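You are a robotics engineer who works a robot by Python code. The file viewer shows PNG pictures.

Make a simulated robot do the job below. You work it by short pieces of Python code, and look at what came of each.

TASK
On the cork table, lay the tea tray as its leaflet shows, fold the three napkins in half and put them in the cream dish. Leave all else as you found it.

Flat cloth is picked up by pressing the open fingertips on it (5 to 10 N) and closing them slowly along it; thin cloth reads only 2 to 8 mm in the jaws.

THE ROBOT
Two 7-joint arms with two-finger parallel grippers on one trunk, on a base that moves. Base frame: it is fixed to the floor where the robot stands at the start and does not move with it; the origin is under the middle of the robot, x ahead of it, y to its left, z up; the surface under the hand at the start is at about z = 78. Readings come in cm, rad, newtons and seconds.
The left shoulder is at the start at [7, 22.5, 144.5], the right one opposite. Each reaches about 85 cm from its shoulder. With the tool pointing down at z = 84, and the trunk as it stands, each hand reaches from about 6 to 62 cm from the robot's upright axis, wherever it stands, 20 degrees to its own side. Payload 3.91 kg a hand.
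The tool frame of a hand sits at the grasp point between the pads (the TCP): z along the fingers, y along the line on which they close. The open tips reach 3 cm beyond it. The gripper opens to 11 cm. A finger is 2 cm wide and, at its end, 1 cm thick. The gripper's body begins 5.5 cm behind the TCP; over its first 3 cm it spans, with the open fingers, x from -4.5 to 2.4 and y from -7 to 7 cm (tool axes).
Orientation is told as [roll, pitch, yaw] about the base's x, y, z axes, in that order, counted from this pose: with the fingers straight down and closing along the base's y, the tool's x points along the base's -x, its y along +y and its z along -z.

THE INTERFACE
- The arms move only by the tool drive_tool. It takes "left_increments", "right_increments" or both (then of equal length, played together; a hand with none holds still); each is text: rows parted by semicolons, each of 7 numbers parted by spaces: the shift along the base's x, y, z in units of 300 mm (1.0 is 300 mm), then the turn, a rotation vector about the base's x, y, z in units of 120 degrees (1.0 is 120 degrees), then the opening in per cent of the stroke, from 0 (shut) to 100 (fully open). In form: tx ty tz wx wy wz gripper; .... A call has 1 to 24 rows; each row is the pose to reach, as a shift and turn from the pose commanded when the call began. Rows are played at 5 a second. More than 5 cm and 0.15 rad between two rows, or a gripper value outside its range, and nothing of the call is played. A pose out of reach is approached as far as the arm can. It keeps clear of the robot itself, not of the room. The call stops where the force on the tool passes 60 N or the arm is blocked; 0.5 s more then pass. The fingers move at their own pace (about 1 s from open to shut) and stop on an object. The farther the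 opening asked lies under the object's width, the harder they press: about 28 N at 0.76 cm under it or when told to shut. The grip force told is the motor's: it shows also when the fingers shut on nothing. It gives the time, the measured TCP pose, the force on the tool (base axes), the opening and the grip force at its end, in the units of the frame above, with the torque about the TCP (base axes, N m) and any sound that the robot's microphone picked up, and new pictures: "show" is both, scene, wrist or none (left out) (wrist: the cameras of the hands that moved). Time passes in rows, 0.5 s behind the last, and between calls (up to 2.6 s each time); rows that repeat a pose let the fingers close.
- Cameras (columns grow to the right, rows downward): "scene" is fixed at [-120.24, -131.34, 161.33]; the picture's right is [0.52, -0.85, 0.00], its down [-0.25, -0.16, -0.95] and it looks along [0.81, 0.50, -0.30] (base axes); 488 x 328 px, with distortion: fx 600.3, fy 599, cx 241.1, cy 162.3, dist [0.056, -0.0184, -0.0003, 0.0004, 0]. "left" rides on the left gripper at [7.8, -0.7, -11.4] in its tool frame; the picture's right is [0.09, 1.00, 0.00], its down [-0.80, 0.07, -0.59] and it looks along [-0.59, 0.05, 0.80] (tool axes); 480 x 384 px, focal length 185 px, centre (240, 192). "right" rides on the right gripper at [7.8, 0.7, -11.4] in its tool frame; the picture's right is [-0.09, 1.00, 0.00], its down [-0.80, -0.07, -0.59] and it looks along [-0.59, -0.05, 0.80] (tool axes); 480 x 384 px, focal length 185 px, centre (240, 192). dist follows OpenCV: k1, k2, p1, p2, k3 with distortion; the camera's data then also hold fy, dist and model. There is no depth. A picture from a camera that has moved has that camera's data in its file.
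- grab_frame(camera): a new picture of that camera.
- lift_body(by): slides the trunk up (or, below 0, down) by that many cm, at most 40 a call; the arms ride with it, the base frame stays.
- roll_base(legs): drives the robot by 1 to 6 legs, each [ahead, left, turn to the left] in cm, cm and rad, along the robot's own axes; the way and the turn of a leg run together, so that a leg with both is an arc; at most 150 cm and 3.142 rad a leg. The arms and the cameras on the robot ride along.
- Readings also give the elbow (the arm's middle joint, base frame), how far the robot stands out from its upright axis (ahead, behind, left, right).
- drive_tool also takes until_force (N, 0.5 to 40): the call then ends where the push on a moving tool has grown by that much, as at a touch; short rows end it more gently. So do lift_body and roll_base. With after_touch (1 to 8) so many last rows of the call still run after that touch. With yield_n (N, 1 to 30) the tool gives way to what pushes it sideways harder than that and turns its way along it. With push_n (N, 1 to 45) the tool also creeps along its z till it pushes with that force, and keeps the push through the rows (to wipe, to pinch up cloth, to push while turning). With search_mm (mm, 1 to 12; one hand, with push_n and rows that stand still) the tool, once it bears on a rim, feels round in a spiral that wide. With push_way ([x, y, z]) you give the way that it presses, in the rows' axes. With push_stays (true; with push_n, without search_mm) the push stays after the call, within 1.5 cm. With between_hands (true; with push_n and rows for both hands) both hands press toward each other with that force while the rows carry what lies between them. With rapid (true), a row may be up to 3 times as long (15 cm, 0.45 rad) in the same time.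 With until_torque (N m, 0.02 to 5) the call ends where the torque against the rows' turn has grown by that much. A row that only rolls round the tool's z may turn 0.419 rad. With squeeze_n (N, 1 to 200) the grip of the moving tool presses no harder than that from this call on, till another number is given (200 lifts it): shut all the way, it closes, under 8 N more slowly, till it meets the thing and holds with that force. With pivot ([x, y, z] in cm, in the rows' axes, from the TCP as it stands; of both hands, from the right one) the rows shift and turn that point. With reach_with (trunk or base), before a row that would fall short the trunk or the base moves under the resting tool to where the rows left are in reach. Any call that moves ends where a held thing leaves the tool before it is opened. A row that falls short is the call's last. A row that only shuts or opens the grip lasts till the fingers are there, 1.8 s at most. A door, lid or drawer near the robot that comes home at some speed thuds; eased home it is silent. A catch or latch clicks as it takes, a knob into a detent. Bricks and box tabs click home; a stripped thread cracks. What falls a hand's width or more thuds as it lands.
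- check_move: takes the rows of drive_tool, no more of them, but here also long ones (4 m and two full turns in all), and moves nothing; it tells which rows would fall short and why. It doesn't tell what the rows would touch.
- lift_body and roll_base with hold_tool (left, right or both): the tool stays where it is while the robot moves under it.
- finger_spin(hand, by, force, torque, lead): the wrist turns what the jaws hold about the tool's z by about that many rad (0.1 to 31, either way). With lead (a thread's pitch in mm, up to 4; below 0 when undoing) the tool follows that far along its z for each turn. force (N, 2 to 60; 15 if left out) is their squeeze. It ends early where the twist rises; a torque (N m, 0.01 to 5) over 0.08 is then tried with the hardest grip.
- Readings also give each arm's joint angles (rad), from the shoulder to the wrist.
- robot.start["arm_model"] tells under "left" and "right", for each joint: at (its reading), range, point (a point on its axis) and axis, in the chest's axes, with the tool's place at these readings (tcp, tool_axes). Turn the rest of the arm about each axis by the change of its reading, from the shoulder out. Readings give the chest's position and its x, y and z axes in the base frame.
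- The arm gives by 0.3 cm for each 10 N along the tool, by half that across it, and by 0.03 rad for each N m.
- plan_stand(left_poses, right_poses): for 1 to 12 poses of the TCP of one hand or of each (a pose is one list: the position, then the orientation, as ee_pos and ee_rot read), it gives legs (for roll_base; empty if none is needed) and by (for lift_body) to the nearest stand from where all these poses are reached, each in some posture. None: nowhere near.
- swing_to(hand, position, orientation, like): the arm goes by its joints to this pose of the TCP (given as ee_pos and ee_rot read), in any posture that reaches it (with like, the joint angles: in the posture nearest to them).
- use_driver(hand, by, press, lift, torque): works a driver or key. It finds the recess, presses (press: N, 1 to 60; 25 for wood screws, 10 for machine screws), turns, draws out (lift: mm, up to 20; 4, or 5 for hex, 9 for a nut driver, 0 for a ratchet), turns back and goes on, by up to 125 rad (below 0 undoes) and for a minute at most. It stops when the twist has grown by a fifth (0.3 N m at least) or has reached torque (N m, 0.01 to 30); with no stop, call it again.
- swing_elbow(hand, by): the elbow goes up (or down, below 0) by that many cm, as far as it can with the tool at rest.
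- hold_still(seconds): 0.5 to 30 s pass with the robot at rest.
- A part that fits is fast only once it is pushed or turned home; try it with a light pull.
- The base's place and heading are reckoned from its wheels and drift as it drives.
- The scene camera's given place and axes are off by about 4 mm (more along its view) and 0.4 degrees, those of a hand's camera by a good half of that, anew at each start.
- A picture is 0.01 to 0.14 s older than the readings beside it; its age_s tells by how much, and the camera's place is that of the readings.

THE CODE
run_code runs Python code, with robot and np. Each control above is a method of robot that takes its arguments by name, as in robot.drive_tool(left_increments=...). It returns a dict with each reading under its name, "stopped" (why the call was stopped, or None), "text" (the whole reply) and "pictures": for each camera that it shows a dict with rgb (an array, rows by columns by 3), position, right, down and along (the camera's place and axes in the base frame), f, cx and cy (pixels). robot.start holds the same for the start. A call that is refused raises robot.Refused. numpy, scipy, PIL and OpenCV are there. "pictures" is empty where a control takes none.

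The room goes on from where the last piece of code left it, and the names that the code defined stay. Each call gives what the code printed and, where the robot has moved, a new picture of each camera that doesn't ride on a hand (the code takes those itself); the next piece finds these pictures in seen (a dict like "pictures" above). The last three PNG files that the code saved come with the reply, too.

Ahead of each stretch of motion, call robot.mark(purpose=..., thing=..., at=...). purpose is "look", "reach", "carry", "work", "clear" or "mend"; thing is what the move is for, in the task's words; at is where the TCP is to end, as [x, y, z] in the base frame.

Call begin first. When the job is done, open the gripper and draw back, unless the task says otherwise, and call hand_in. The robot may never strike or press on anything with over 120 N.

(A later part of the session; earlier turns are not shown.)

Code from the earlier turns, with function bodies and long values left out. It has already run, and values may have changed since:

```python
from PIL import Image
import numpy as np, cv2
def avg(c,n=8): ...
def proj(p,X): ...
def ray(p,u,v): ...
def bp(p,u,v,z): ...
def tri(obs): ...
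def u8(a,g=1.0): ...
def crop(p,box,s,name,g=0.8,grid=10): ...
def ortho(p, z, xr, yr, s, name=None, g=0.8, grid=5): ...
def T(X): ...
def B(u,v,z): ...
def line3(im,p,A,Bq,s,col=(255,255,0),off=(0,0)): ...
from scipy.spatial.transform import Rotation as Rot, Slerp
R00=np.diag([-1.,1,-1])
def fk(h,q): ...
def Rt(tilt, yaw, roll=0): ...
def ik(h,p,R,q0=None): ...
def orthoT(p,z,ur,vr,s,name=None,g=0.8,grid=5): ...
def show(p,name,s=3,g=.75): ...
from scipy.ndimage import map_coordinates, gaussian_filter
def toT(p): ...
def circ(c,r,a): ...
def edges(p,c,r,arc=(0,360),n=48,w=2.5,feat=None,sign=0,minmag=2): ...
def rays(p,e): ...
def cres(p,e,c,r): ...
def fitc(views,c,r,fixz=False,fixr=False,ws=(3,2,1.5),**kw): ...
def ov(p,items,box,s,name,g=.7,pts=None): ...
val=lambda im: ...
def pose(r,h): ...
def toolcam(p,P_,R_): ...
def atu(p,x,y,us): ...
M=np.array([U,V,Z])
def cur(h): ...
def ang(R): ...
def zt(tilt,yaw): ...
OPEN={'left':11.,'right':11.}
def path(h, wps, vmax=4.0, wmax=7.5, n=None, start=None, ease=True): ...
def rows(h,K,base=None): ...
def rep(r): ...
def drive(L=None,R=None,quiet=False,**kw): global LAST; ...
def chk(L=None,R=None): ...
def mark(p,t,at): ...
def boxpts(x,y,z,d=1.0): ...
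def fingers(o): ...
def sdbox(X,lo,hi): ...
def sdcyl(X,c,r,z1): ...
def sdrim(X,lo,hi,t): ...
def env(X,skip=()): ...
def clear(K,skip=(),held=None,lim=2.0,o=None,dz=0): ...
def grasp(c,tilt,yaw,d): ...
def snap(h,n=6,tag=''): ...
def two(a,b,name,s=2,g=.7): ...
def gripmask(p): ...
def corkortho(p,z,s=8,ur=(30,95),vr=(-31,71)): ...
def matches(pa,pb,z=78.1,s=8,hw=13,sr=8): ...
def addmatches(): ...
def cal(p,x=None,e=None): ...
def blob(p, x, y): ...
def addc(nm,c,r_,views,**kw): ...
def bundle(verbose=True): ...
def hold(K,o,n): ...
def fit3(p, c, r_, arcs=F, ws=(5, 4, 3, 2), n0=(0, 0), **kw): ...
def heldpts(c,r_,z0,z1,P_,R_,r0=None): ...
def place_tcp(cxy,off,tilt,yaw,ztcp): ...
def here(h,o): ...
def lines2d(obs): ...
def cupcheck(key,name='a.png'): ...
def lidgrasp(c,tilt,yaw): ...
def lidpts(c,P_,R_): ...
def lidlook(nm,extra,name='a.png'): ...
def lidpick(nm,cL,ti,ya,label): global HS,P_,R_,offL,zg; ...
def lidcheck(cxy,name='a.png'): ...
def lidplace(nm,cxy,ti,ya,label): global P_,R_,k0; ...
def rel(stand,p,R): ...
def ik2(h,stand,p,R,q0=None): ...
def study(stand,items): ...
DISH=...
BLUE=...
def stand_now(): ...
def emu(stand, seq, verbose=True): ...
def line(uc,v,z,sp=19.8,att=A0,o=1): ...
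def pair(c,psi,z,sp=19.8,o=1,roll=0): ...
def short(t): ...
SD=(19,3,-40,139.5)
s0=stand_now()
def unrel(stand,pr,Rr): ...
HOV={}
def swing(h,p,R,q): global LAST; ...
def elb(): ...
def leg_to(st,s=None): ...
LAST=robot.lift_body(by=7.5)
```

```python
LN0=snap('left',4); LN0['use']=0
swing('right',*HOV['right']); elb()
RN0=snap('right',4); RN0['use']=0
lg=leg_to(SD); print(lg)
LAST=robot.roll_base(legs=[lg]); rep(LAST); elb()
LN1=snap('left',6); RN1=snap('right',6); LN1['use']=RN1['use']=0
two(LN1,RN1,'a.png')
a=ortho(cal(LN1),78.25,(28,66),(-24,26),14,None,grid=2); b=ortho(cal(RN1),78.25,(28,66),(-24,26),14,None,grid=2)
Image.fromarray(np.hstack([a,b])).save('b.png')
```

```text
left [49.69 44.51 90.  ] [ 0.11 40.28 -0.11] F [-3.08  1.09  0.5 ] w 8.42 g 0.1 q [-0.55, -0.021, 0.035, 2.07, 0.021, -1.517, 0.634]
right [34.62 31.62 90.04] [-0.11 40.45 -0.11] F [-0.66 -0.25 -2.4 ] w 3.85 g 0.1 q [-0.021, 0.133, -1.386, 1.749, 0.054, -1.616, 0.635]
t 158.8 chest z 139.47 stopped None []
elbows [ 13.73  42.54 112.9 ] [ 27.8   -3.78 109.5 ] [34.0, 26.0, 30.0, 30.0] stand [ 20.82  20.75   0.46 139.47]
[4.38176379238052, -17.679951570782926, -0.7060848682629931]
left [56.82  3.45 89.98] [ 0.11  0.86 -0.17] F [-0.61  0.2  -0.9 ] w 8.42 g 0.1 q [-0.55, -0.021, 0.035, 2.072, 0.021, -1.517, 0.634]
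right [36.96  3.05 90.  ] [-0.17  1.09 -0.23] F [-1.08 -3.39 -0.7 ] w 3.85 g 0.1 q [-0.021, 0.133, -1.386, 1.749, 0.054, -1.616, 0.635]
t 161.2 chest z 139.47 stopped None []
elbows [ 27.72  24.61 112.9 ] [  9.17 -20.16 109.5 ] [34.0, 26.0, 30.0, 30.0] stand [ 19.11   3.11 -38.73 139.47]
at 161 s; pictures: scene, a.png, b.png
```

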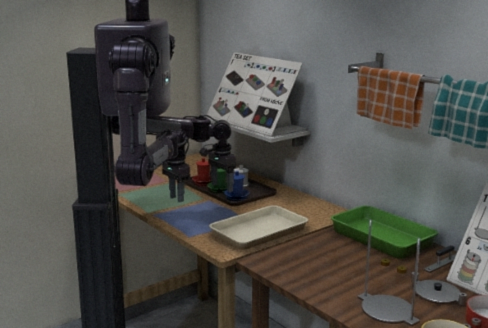

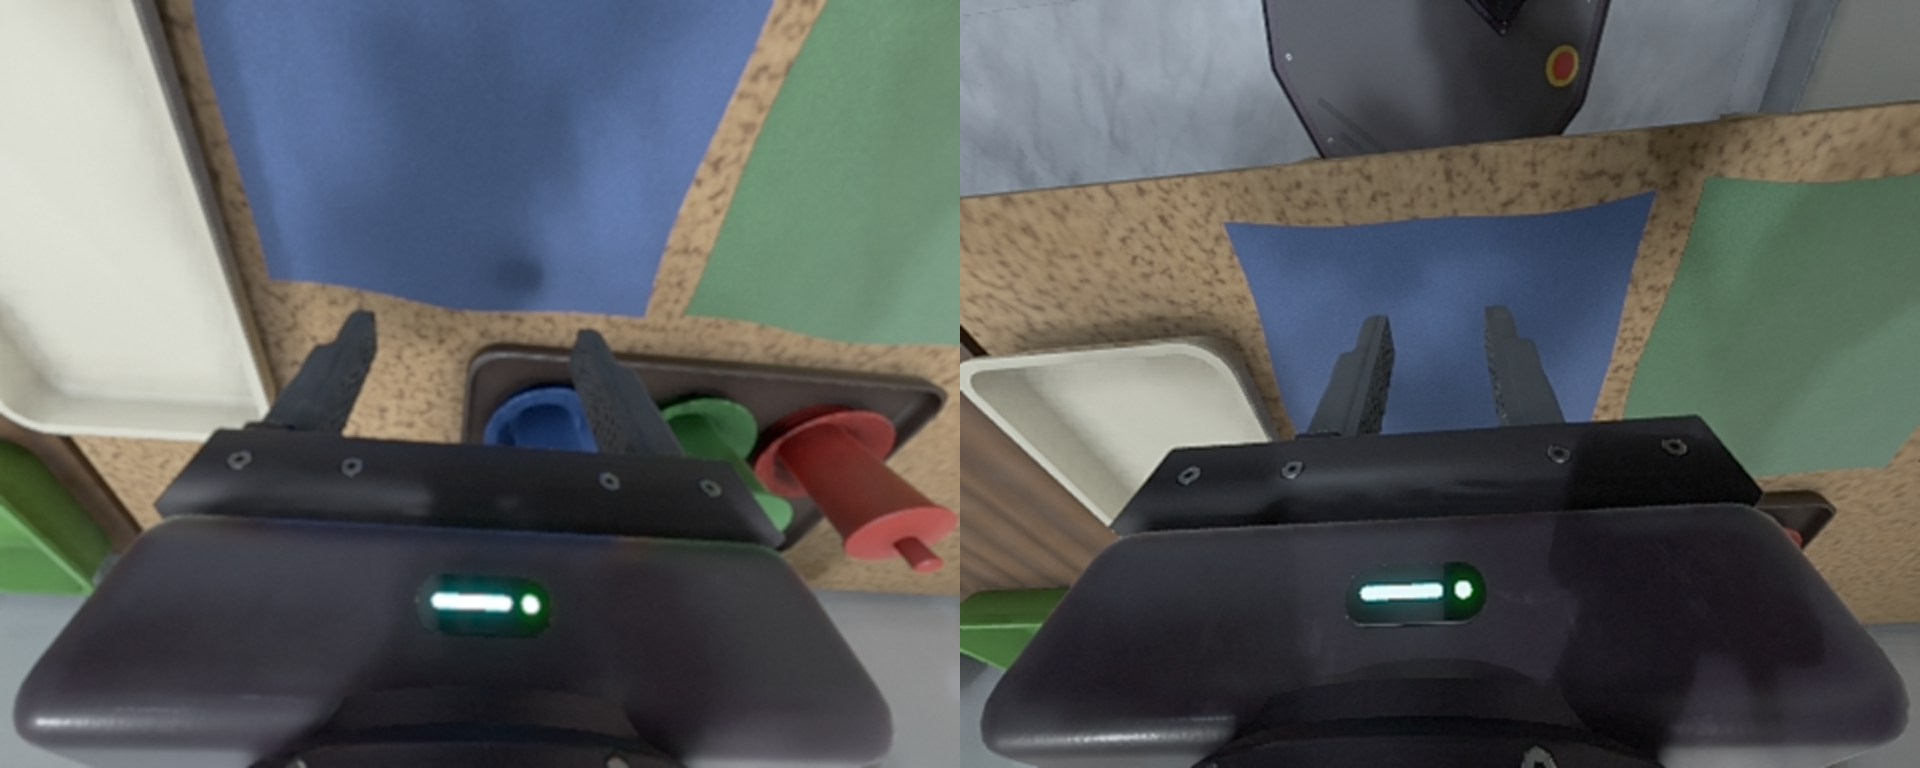

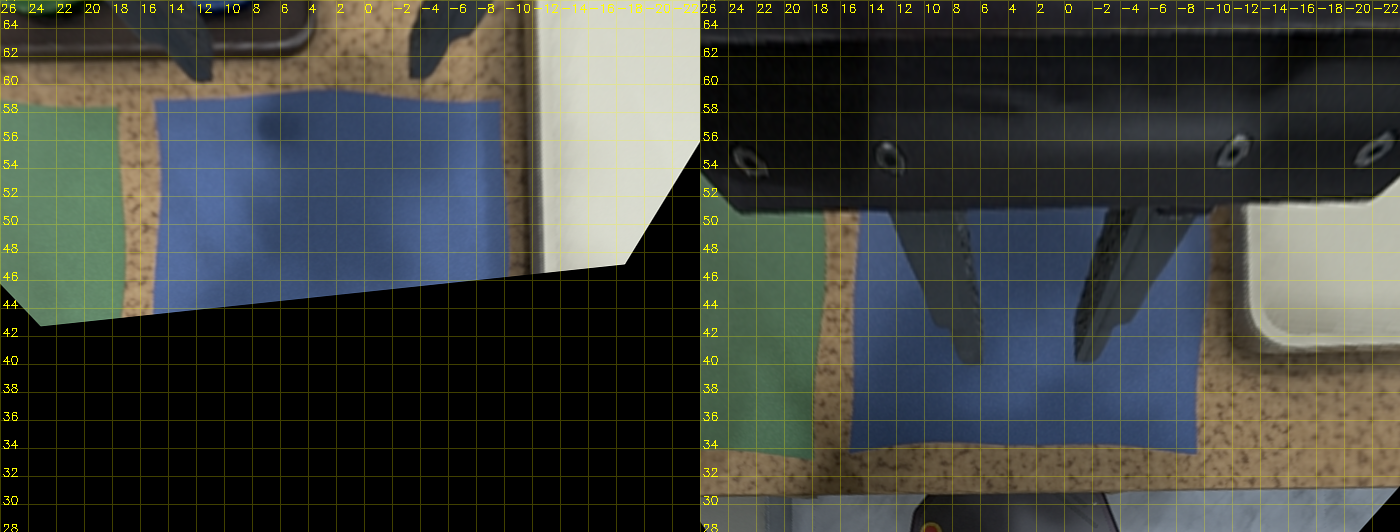

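```python
def colf(name):
    return {'blue':lambda im:(im[...,2]-im[...,0])/(im.sum(-1)+1),'green':lambda im:(im[...,1]-im[...,0])/(im.sum(-1)+1),'red':lambda im:(im[...,2]-im[...,1])/(im.sum(-1)+1)}[name]
def scan(p,a,b,f,z=78.25):
    t=np.linspace(0,1,121); X=np.c_[np.outer(1-t,a)+np.outer(t,b),np.full(len(t),z)]; uv=proj(p,X)
    v=map_coordinates(f(p['rgb'].astype(float)),[uv[:,1],uv[:,0]],order=1); lo,hi=np.median(v[:20]),np.median(v[-20:])
    k=np.argmin(np.cumsum((v-(lo+hi)/2)*np.sign(hi-lo))); return X[k,:2]
fb=colf('blue')
for p,us in((cal(LN1),(58,56.8,55,50)),(cal(RN1),(34.5,37,39,45))):
    for u in us:
        a=scan(p,(u,13.5),(u,16.5),fb); b=scan(p,(u,-8.3),(u,-11),fb); print(u,a,b,(a+b)[1]/2,a[1]-b[1])
print(scan(cal(LN1),(58,2.5),(61,2.5),fb),scan(cal(RN1),(36,2.8),(33,2.8),fb))
a=ortho(cal(LN1),81.8,(36,74),(-34,-6),20,None,grid=2); b=ortho(cal(RN1),81.8,(36,74),(-34,-6),20,None,grid=2)
Image.fromarray(np.hstack([a,b])).save('a.png')
s=[line(46.9,2.6,81,o=4),line(46.9,2.6,91.5),line(55,-8,91.5),line(55,-16,90),line(55,-24,82.3,att=(0,0,12)),line(55,-27,84,att=(0,0,12),o=2),line(55,-27,90,att=(0,0,0),o=3)]
emu(stand_now(),s)
```

```text
58 [58.  14.9] [58.   -9.76] 2.5687500000000005 24.6625
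56.8 [56.8 14.8] [56.8  -9.74] 2.5300000000000002 24.54
55 [55.  14.6] [55.   -9.85] 2.3737499999999994 24.452499999999997
50 [50.   14.65] [ 50.   -10.24] 2.2074999999999996 24.885
34.5 [34.5  15.27] [34.5  -9.45] 2.9137499999999994 24.722499999999997
37 [37.  15.1] [37.   -9.38] 2.8600000000000003 24.480000000000004
39 [39.   15.05] [39.   -9.45] 2.8012499999999996 24.4975
45 [45.   15.02] [ 45.   -10.19] 2.4174999999999995 25.214999999999996
[59.65  2.5 ] [34.22  2.8 ]
[ 19.11   3.11 -38.73 139.47] every row is in reach
at 161 s; pictures: scene, a.png
```

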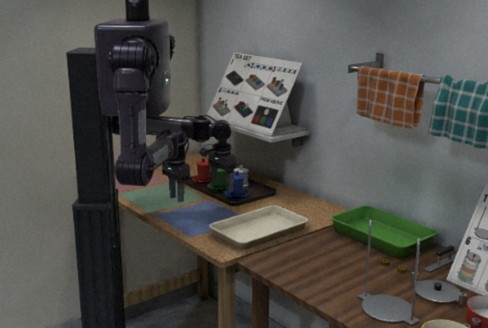

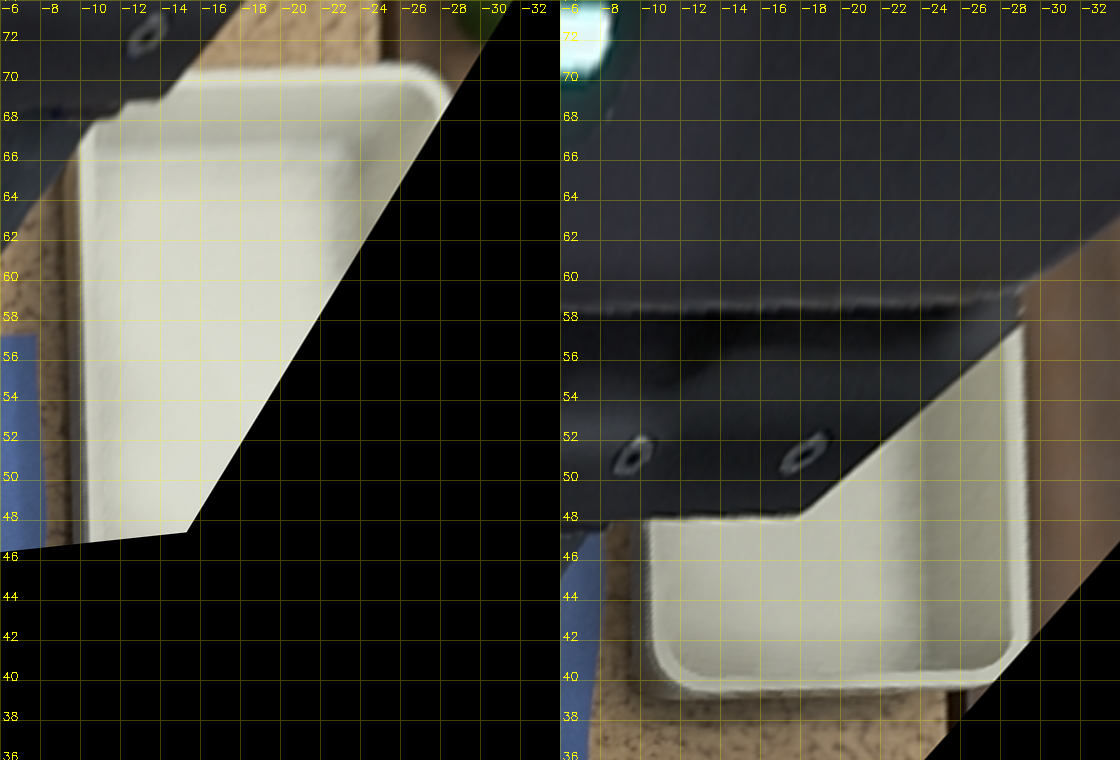

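```python
def both(WL,WR,**kw):
    n=max(len(path('left',WL,**kw)),len(path('right',WR,**kw))); return path('left',WL,n=n,**kw),path('right',WR,n=n,**kw)
def pinch(o0=4.0,n=7,pre=4):
    op=[o0]*pre+list(np.arange(o0-.5,1.3,-.5))+[.8,0,0]
    KL=np.vstack([here('left',o) for o in op]); KR=np.vstack([here('right',o) for o in op])
    drive(KL,KR,push_n=n,squeeze_n=30)
PL=np.array((56.8,2.5,81.55)); PR=np.array((37.0,2.8,81.55))
KL,KR=both([(PL+[0,0,2.5],0,-.8,4),(PL,0,-.8,4)],[(PR+[0,0,2.5],0,-.8,4),(PR,0,-.8,4)],vmax=2.2)
KL[:,5]=4; KR[:,5]=4
mark('reach','blue napkin',PL); drive(KL,KR); elb()
a=snap('left',3); b=snap('right',3); a['use']=b['use']=0; two(a,b,'a.png')
mark('work','pinch up the blue napkin along its middle',PL-[0,0,.3]); pinch()
a=snap('left',3); b=snap('right',3); a['use']=b['use']=0; two(a,b,'b.png')
S4=snap('scene',8); crop(S4,(130,150,310,260),7,'c.png',g=.7)
```

```text
left [56.7   2.39 81.57] [ 0.17 -0.92  0.  ] F [ 0.05  2.15 -2.4 ] w 5.62 g 0.0 q [-0.473, -0.007, 0.007, 1.782, 0.026, -1.304, 0.628]
right [36.94  2.73 81.6 ] [-0.17 -0.52  0.  ] F [-0.55 -2.24  0.4 ] w 3.85 g 0.0 q [-0.033, 0.098, -1.363, 1.482, 0.059, -1.381, 0.635]
t 162.9 chest z 139.47 stopped None ["left joints allow a turn about the tool's z of: [5.76, -0.873]", "right joints allow a turn about the tool's z of: [2.094, -4.363]"]
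elbows [ 29.5   23.57 111.9 ] [  9.54 -19.16 109.4 ] [35.0, 26.0, 29.0, 30.0] stand [ 19.1    3.1  -38.73 139.47]
left [56.78  2.36 81.13] [ 0.11 -0.92  0.  ] F [-1.18  1.16  3.1 ] w 2.39 g 0.6 q [-0.464, -0.01, 0.01, 1.765, 0.024, -1.297, 0.625]
right [37.05  2.75 81.11] [-0.11 -0.75 -0.11] F [-1.39 -0.84 -0.1 ] w 2.34 g 0.1 q [-0.031, 0.089, -1.363, 1.459, 0.063, -1.368, 0.637]
t 166.3 chest z 139.45 stopped stopped in row 7 (left hand): the held thing left the tool; the commanded pose is now the measured one ["left joints allow a turn about the tool's z of: [5.76, -0.873]", "right joints allow a turn about the tool's z of: [1.92, -4.189]", 'stopped in row 7 (left hand): the held thing left the tool; the commanded pose is now the measured one']
at 166 s; pictures: scene, a.png, b.png, c.png
```

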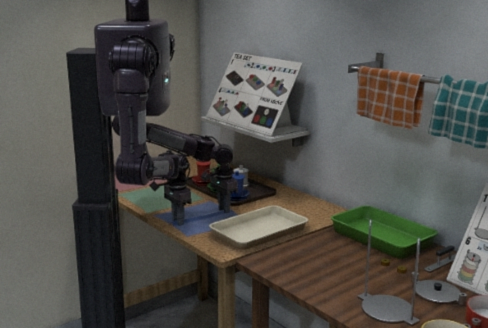

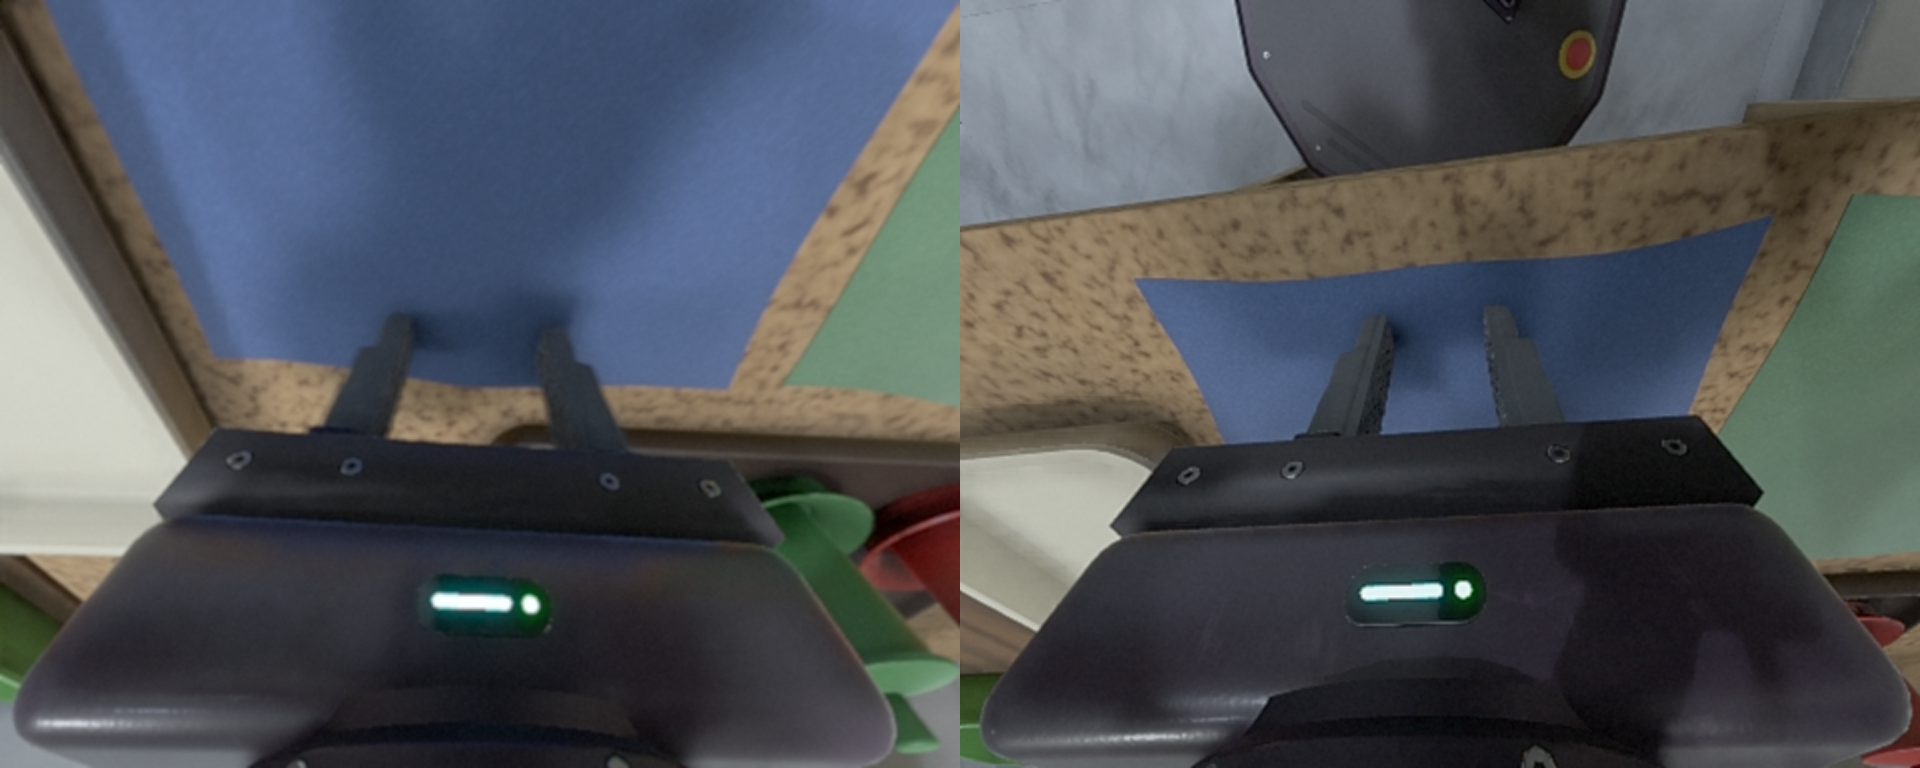

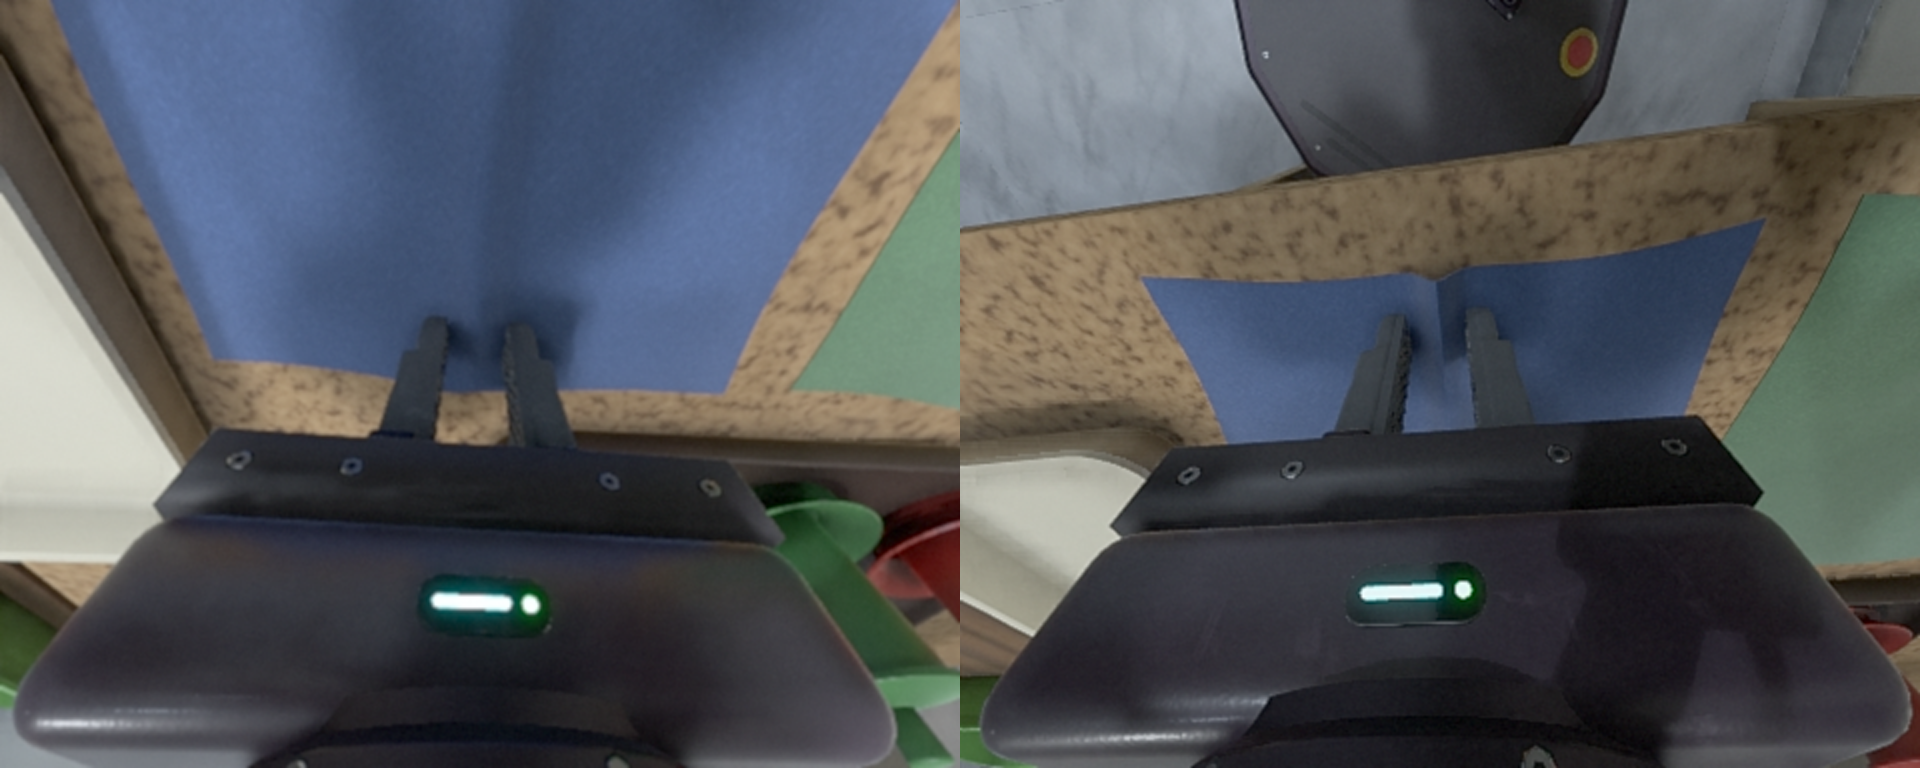

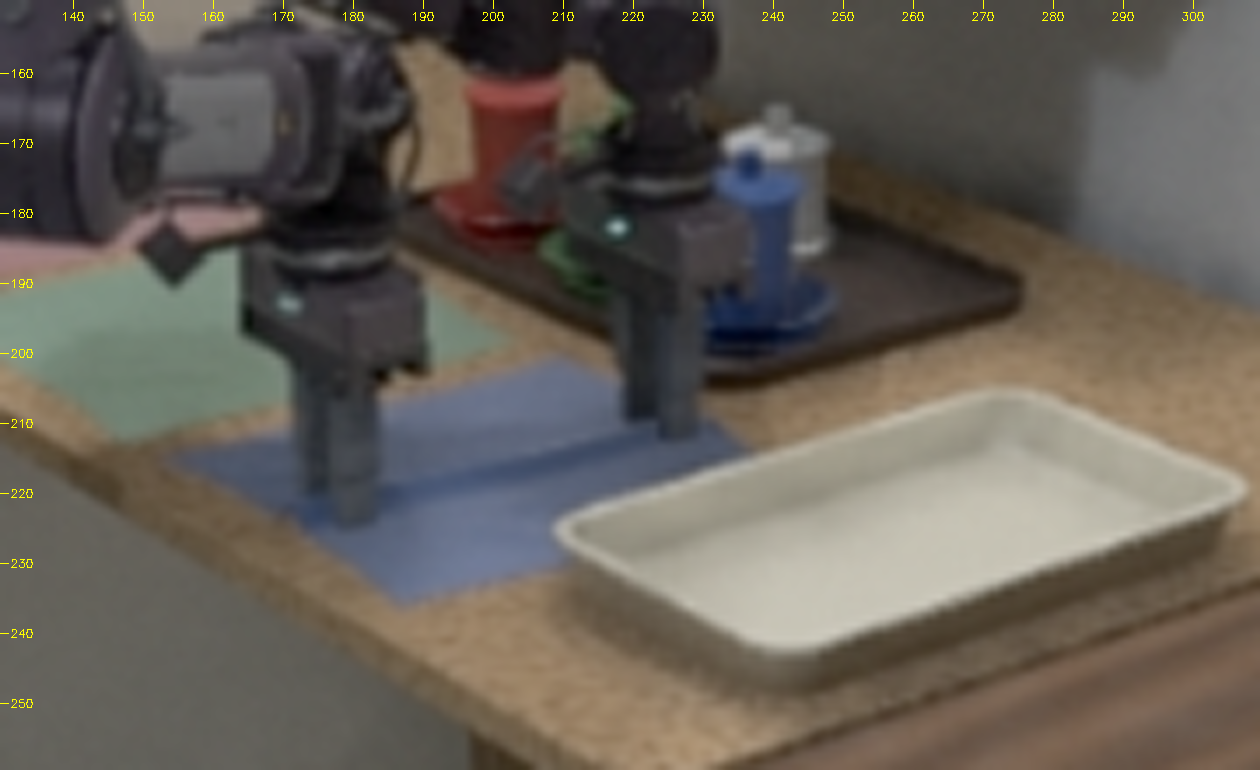

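```python
for p,us in((cal(a),(56.8,)),(cal(b),(37,))):
    for u in us: print(u,scan(p,(u,13),(u,16.5),fb),scan(p,(u,-8),(u,-11),fb))
op=[2.35]*4+[1.8,1.25,0,0,0]
KL=np.vstack([here('left',o) for o in op]); KR=np.vstack([here('right',o) for o in op])
drive(KL,KR,push_n=8,squeeze_n=30)
a=snap('left',3); b=snap('right',3); a['use']=b['use']=0; two(a,b,'b.png')
for p,us in((cal(a),(56.8,)),(cal(b),(37,))):
    for u in us: print(u,scan(p,(u,12),(u,16),fb),scan(p,(u,-6.5),(u,-10.5),fb))
S4=snap('scene',8); crop(S4,(130,150,310,260),7,'c.png',g=.7)
```

```text
56.8 [56.8 14.2] [56.8  -9.43]
37 [37.   14.57] [37.   -8.62]
left [56.81  2.37 81.13] [ 0.17 -0.92 -0.11] F [0.05 2.15 7.5 ] w 0.18 g 28.6 q [-0.463, -0.012, 0.012, 1.761, 0.026, -1.293, 0.623]
right [37.05  2.84 81.09] [-0.   -0.63  0.17] F [ 1.74 -1.8   8.9 ] w 0.21 g 28.5 q [-0.033, 0.089, -1.36, 1.459, 0.061, -1.361, 0.634]
t 174.6 chest z 139.48 stopped None ["left joints allow a turn about the tool's z of: [5.76, -0.873]", "right joints allow a turn about the tool's z of: [1.92, -4.189]"]
56.8 [56.8  12.93] [56.8  -8.17]
37 [37.   13.53] [37.   -7.83]
at 175 s; pictures: scene, b.png, c.png
```

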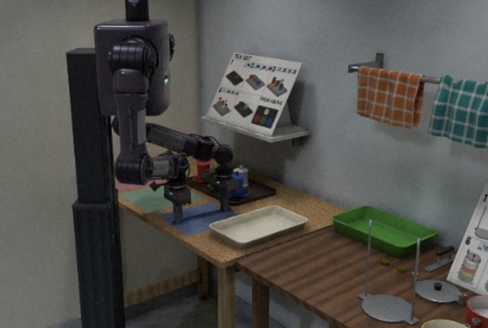

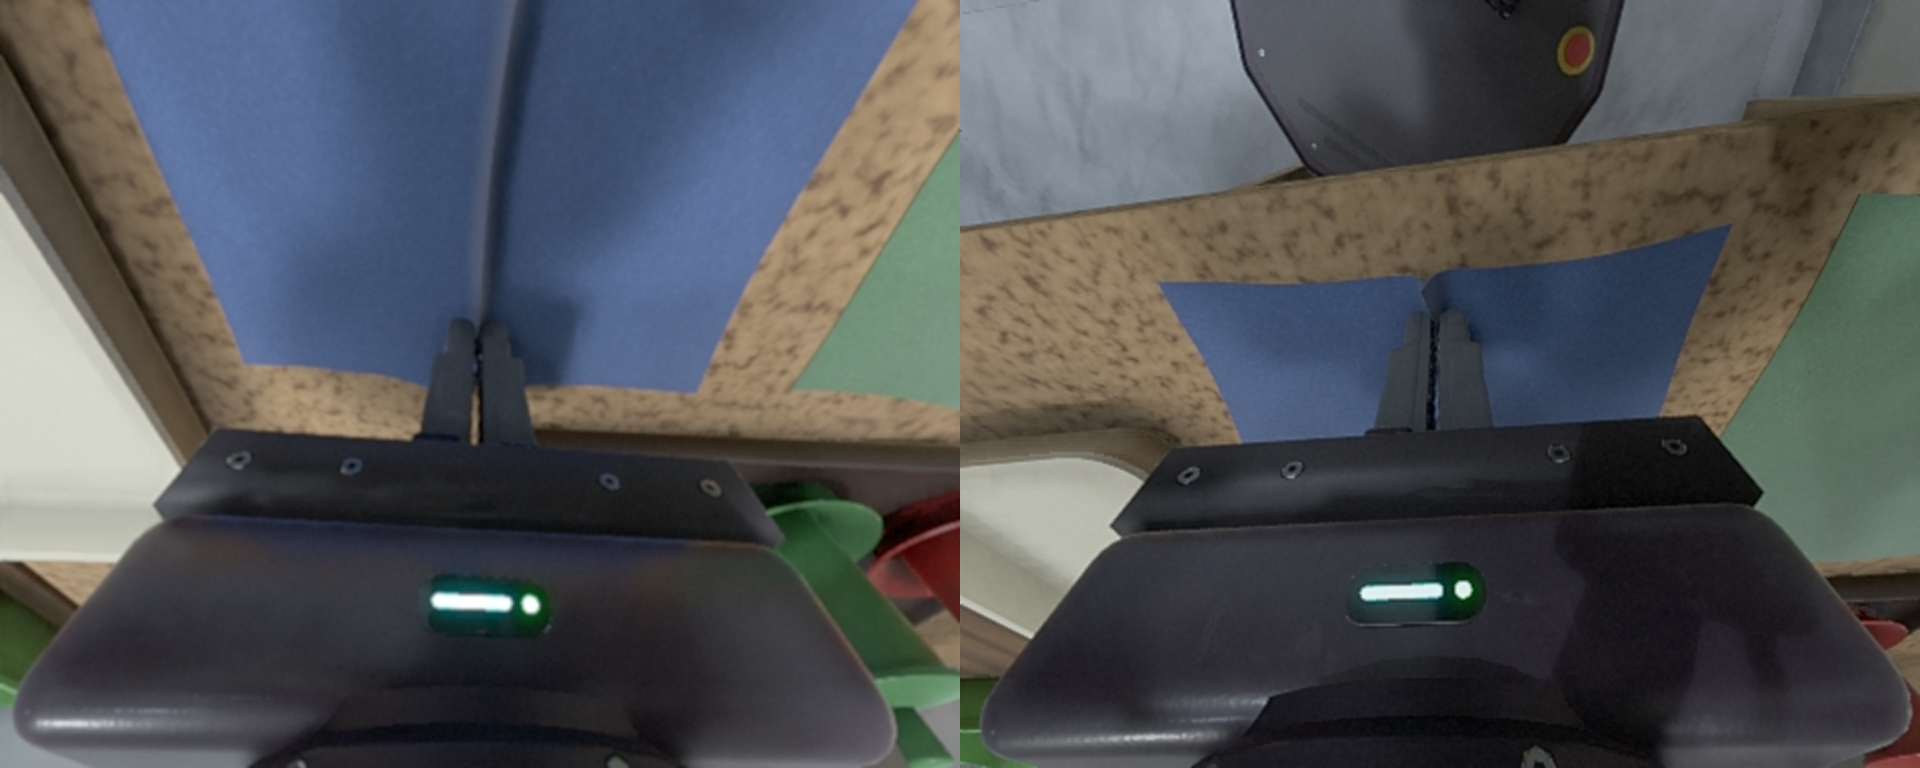

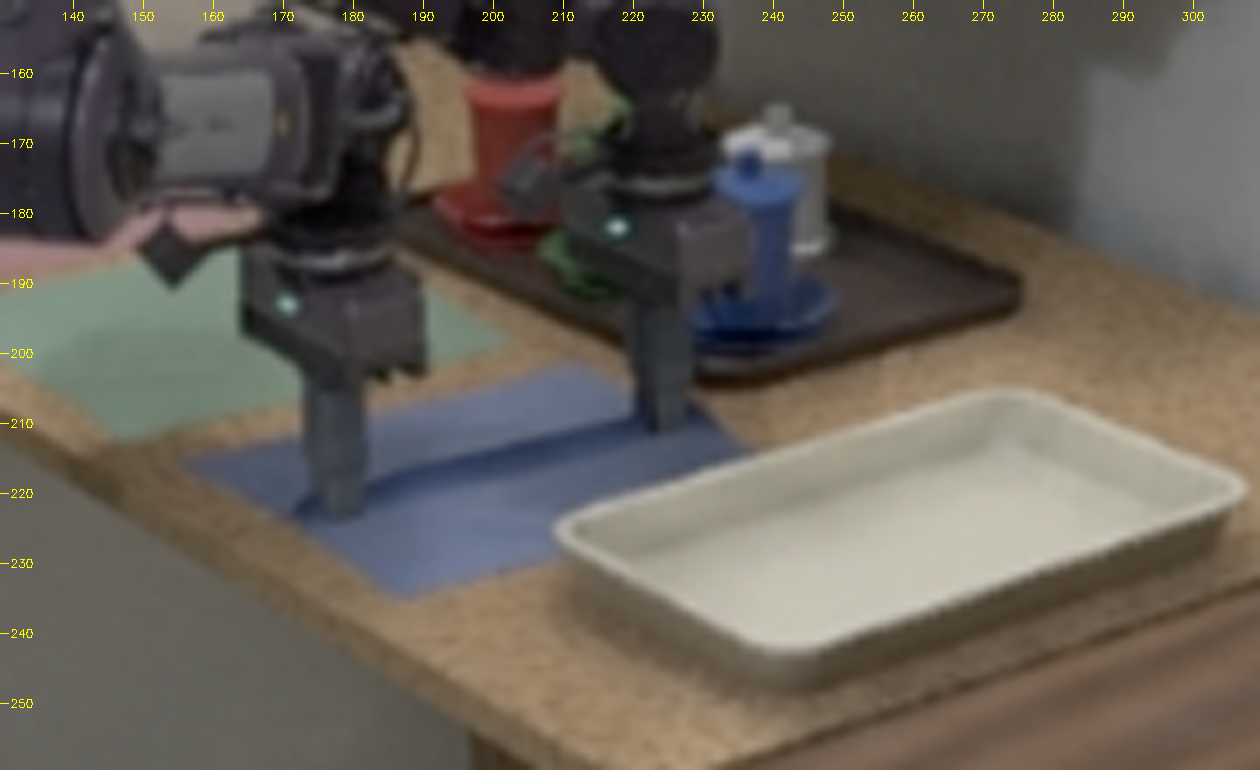

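```python
PL=cur('left')[0]; PR=cur('right')[0]
KL,KR=both([(PL+[0,0,11.6],0,-.8,0)],[(PR+[0,0,11.6],0,-.8,0)],vmax=1.8); chk(KL,KR)
mark('work','fold the blue napkin in half',KL[-1]); drive(KL,KR); elb()
def looks(box=(130,140,310,260)):
    global a,b,S4
    a=snap('left',3); b=snap('right',3); a['use']=b['use']=0; two(a,b,'b.png')
    S4=snap('scene',8); crop(S4,box,7,'c.png',g=.7)
looks()
```

```text
every row is in reach
left [56.74  2.3  92.32] [ 0.17 -0.92 -0.11] F [ 0.77  1.36 -1.4 ] w 0.18 g 27.6 q [-0.536, 0.005, -0.005, 2.126, 0.044, -1.587, 0.627]
right [37.06  2.68 92.36] [-0.23 -0.63  0.11] F [-1.4  -0.53 -2.8 ] w 0.21 g 27.9 q [-0.019, 0.134, -1.384, 1.815, 0.077, -1.679, 0.639]
t 177.6 chest z 139.47 stopped None ["left joints allow a turn about the tool's z of: [2.094, -3.142]", "right joints allow a turn about the tool's z of: [3.142, -0.524]"]
elbows [ 28.47  24.89 112.7 ] [  9.2  -20.26 109.5 ] [35.0, 26.0, 29.0, 30.0] stand [ 19.11   3.1  -38.73 139.47]
at 178 s; pictures: scene, b.png, c.png
```

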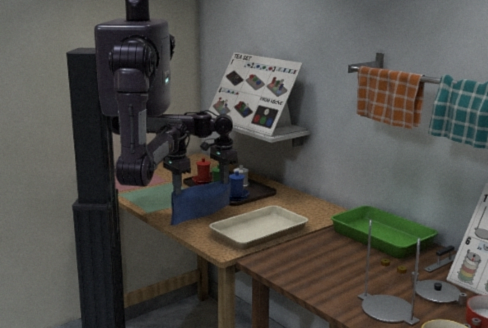

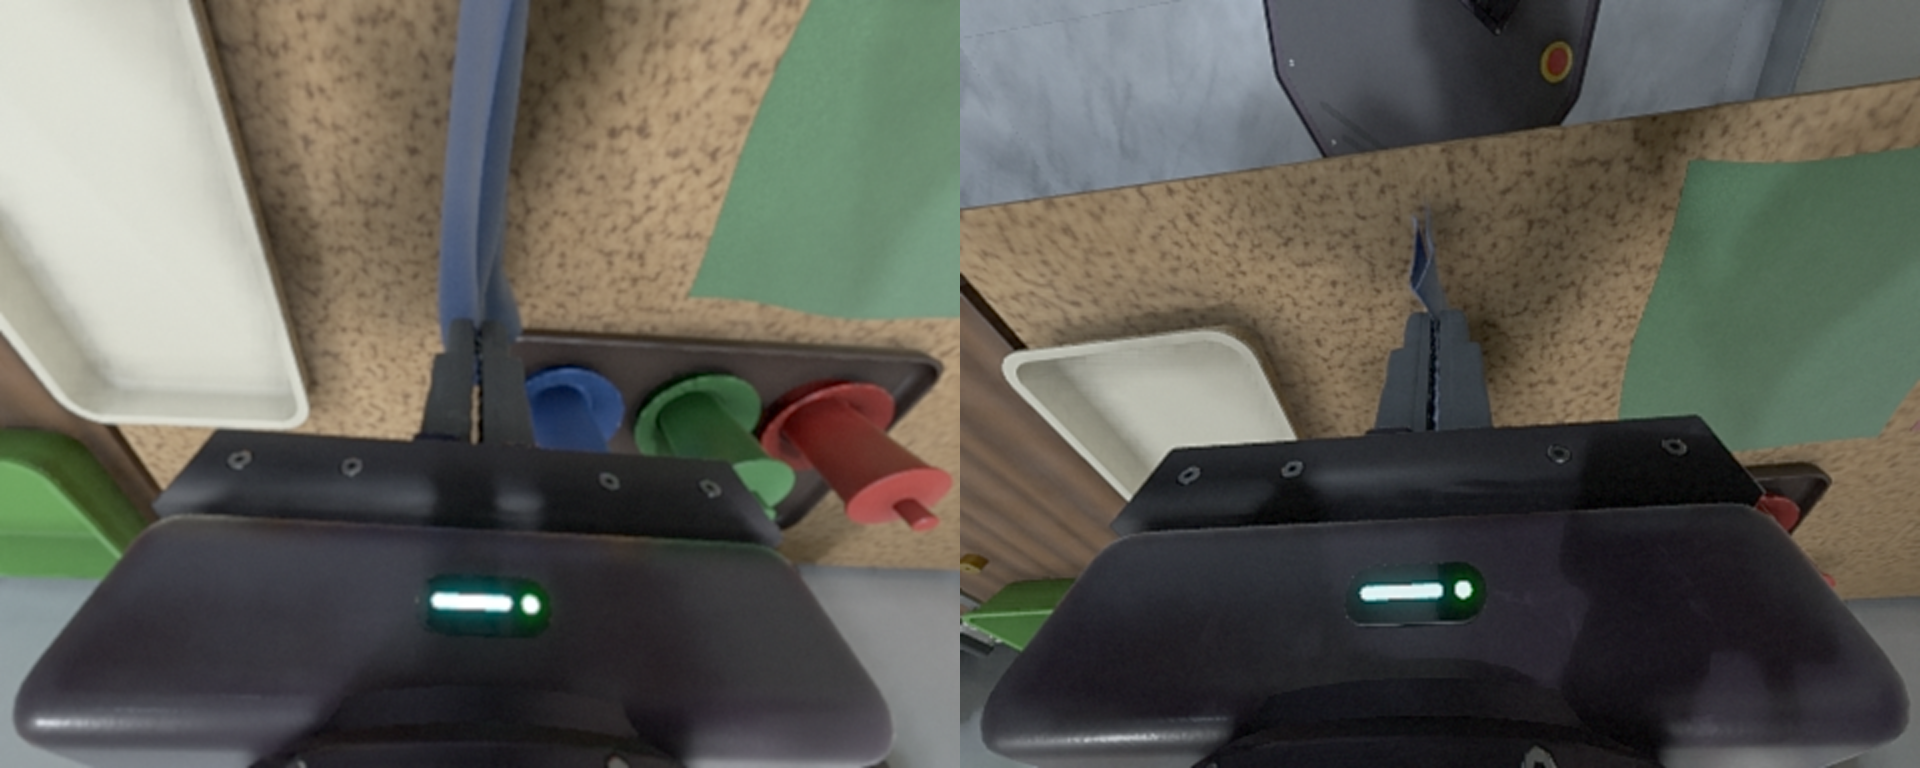

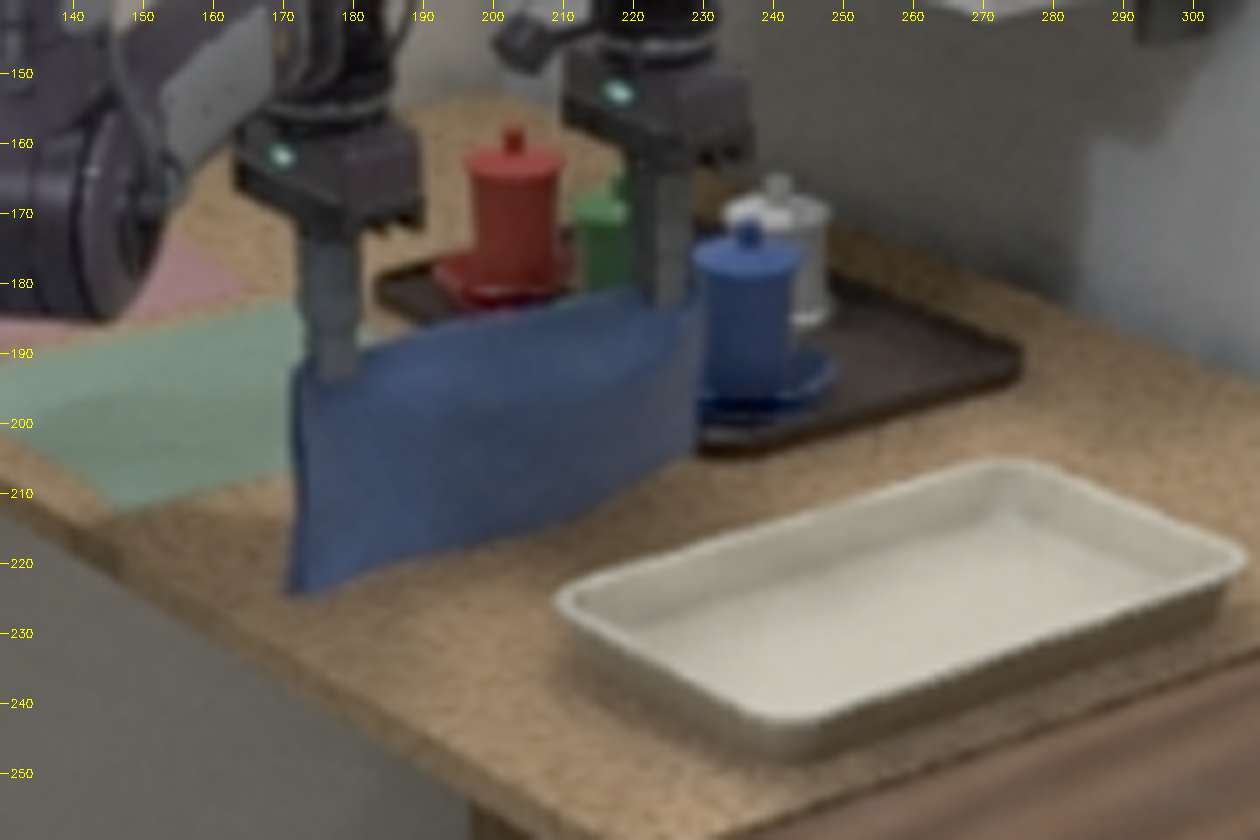

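```python
def pairpath(wps,sp,vmax=2.4,wmax=6,h0=None):
    # wps: (uc, vc, z of TCP, psi, opening, roll); rigid pair about its middle
    PL,RL=cur('left'); PR,RR=cur('right'); c=(PL+PR)/2; psi=np.degrees(np.arctan2(PL[1]-PR[1],PL[0]-PR[0]))
    start=np.r_[c,0,psi,OPEN['left'],(ang(RL)[2]+ang(RR)[2])/2]
    K=path('left',[((w[0],w[1],w[2]),0,w[3],w[4],w[5]) for w in wps],vmax=vmax,wmax=wmax,start=start)
    d=np.c_[np.cos(np.radians(K[:,4])),np.sin(np.radians(K[:,4]))]*sp/2
    KL=K.copy(); KR=K.copy(); KL[:,:2]+=d; KR[:,:2]-=d
    return KL,KR
SP=np.linalg.norm(cur('left')[0]-cur('right')[0]); print(SP)
DU,DV,DP=55.1,-19.75,1.35
W=[(47.6,-1.8,92.3,0,0,0),(53.6,-6.3,92.3,1,0,0),(DU,DV+8.7,92,DP,0,0),(DU,DV+4.2,90,DP,0,3),(DU+.05,DV,86.4,DP,0,8),(DU+.1,DV-2.5,83.9,DP,0,11),(DU+.1,DV-4.55,82.2,DP,0,12)]
KL,KR=pairpath(W,SP,vmax=1.9); print(len(KL)); chk(KL,KR); clear(KL,o=.2,skip=('dish',),lim=3)
```

```text
19.6819358803955
20
every row is in reach
20 rows; near: {('fing', 'table'): (0.9, 19.0)}
at 178 s; pictures: scene
```

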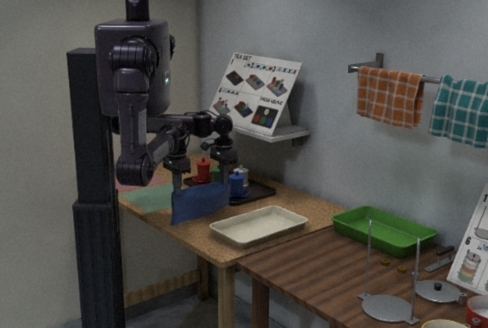

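```python
KL,KR=pairpath(W[:3]+[(DU,DV+3.0,89.2,DP,0,4)],SP,vmax=2.2)
mark('carry','blue napkin to the cream dish',KL[-1]); drive(KL,KR); looks((170,140,340,260))
```

```text
left [ 64.96 -16.54  89.17] [-0.    1.49  3.9 ] F [ 0.15  1.87 -0.7 ] w 0.18 g 28.3 q [0.162, -0.003, -0.3, 1.415, 0.127, -1.627, 0.874]
right [ 45.24 -16.9   89.2 ] [0.11 1.26 3.61] F [-0.39  0.18 -0.5 ] w 0.21 g 28.4 q [-0.138, 0.021, -0.623, 1.714, -0.106, -1.592, 0.024]
t 181.4 chest z 139.47 stopped None ["left joints allow a turn about the tool's z of: [5.236, -2.793]", "right joints allow a turn about the tool's z of: [4.189, -4.014]"]
at 182 s; pictures: scene, b.png, c.png
```

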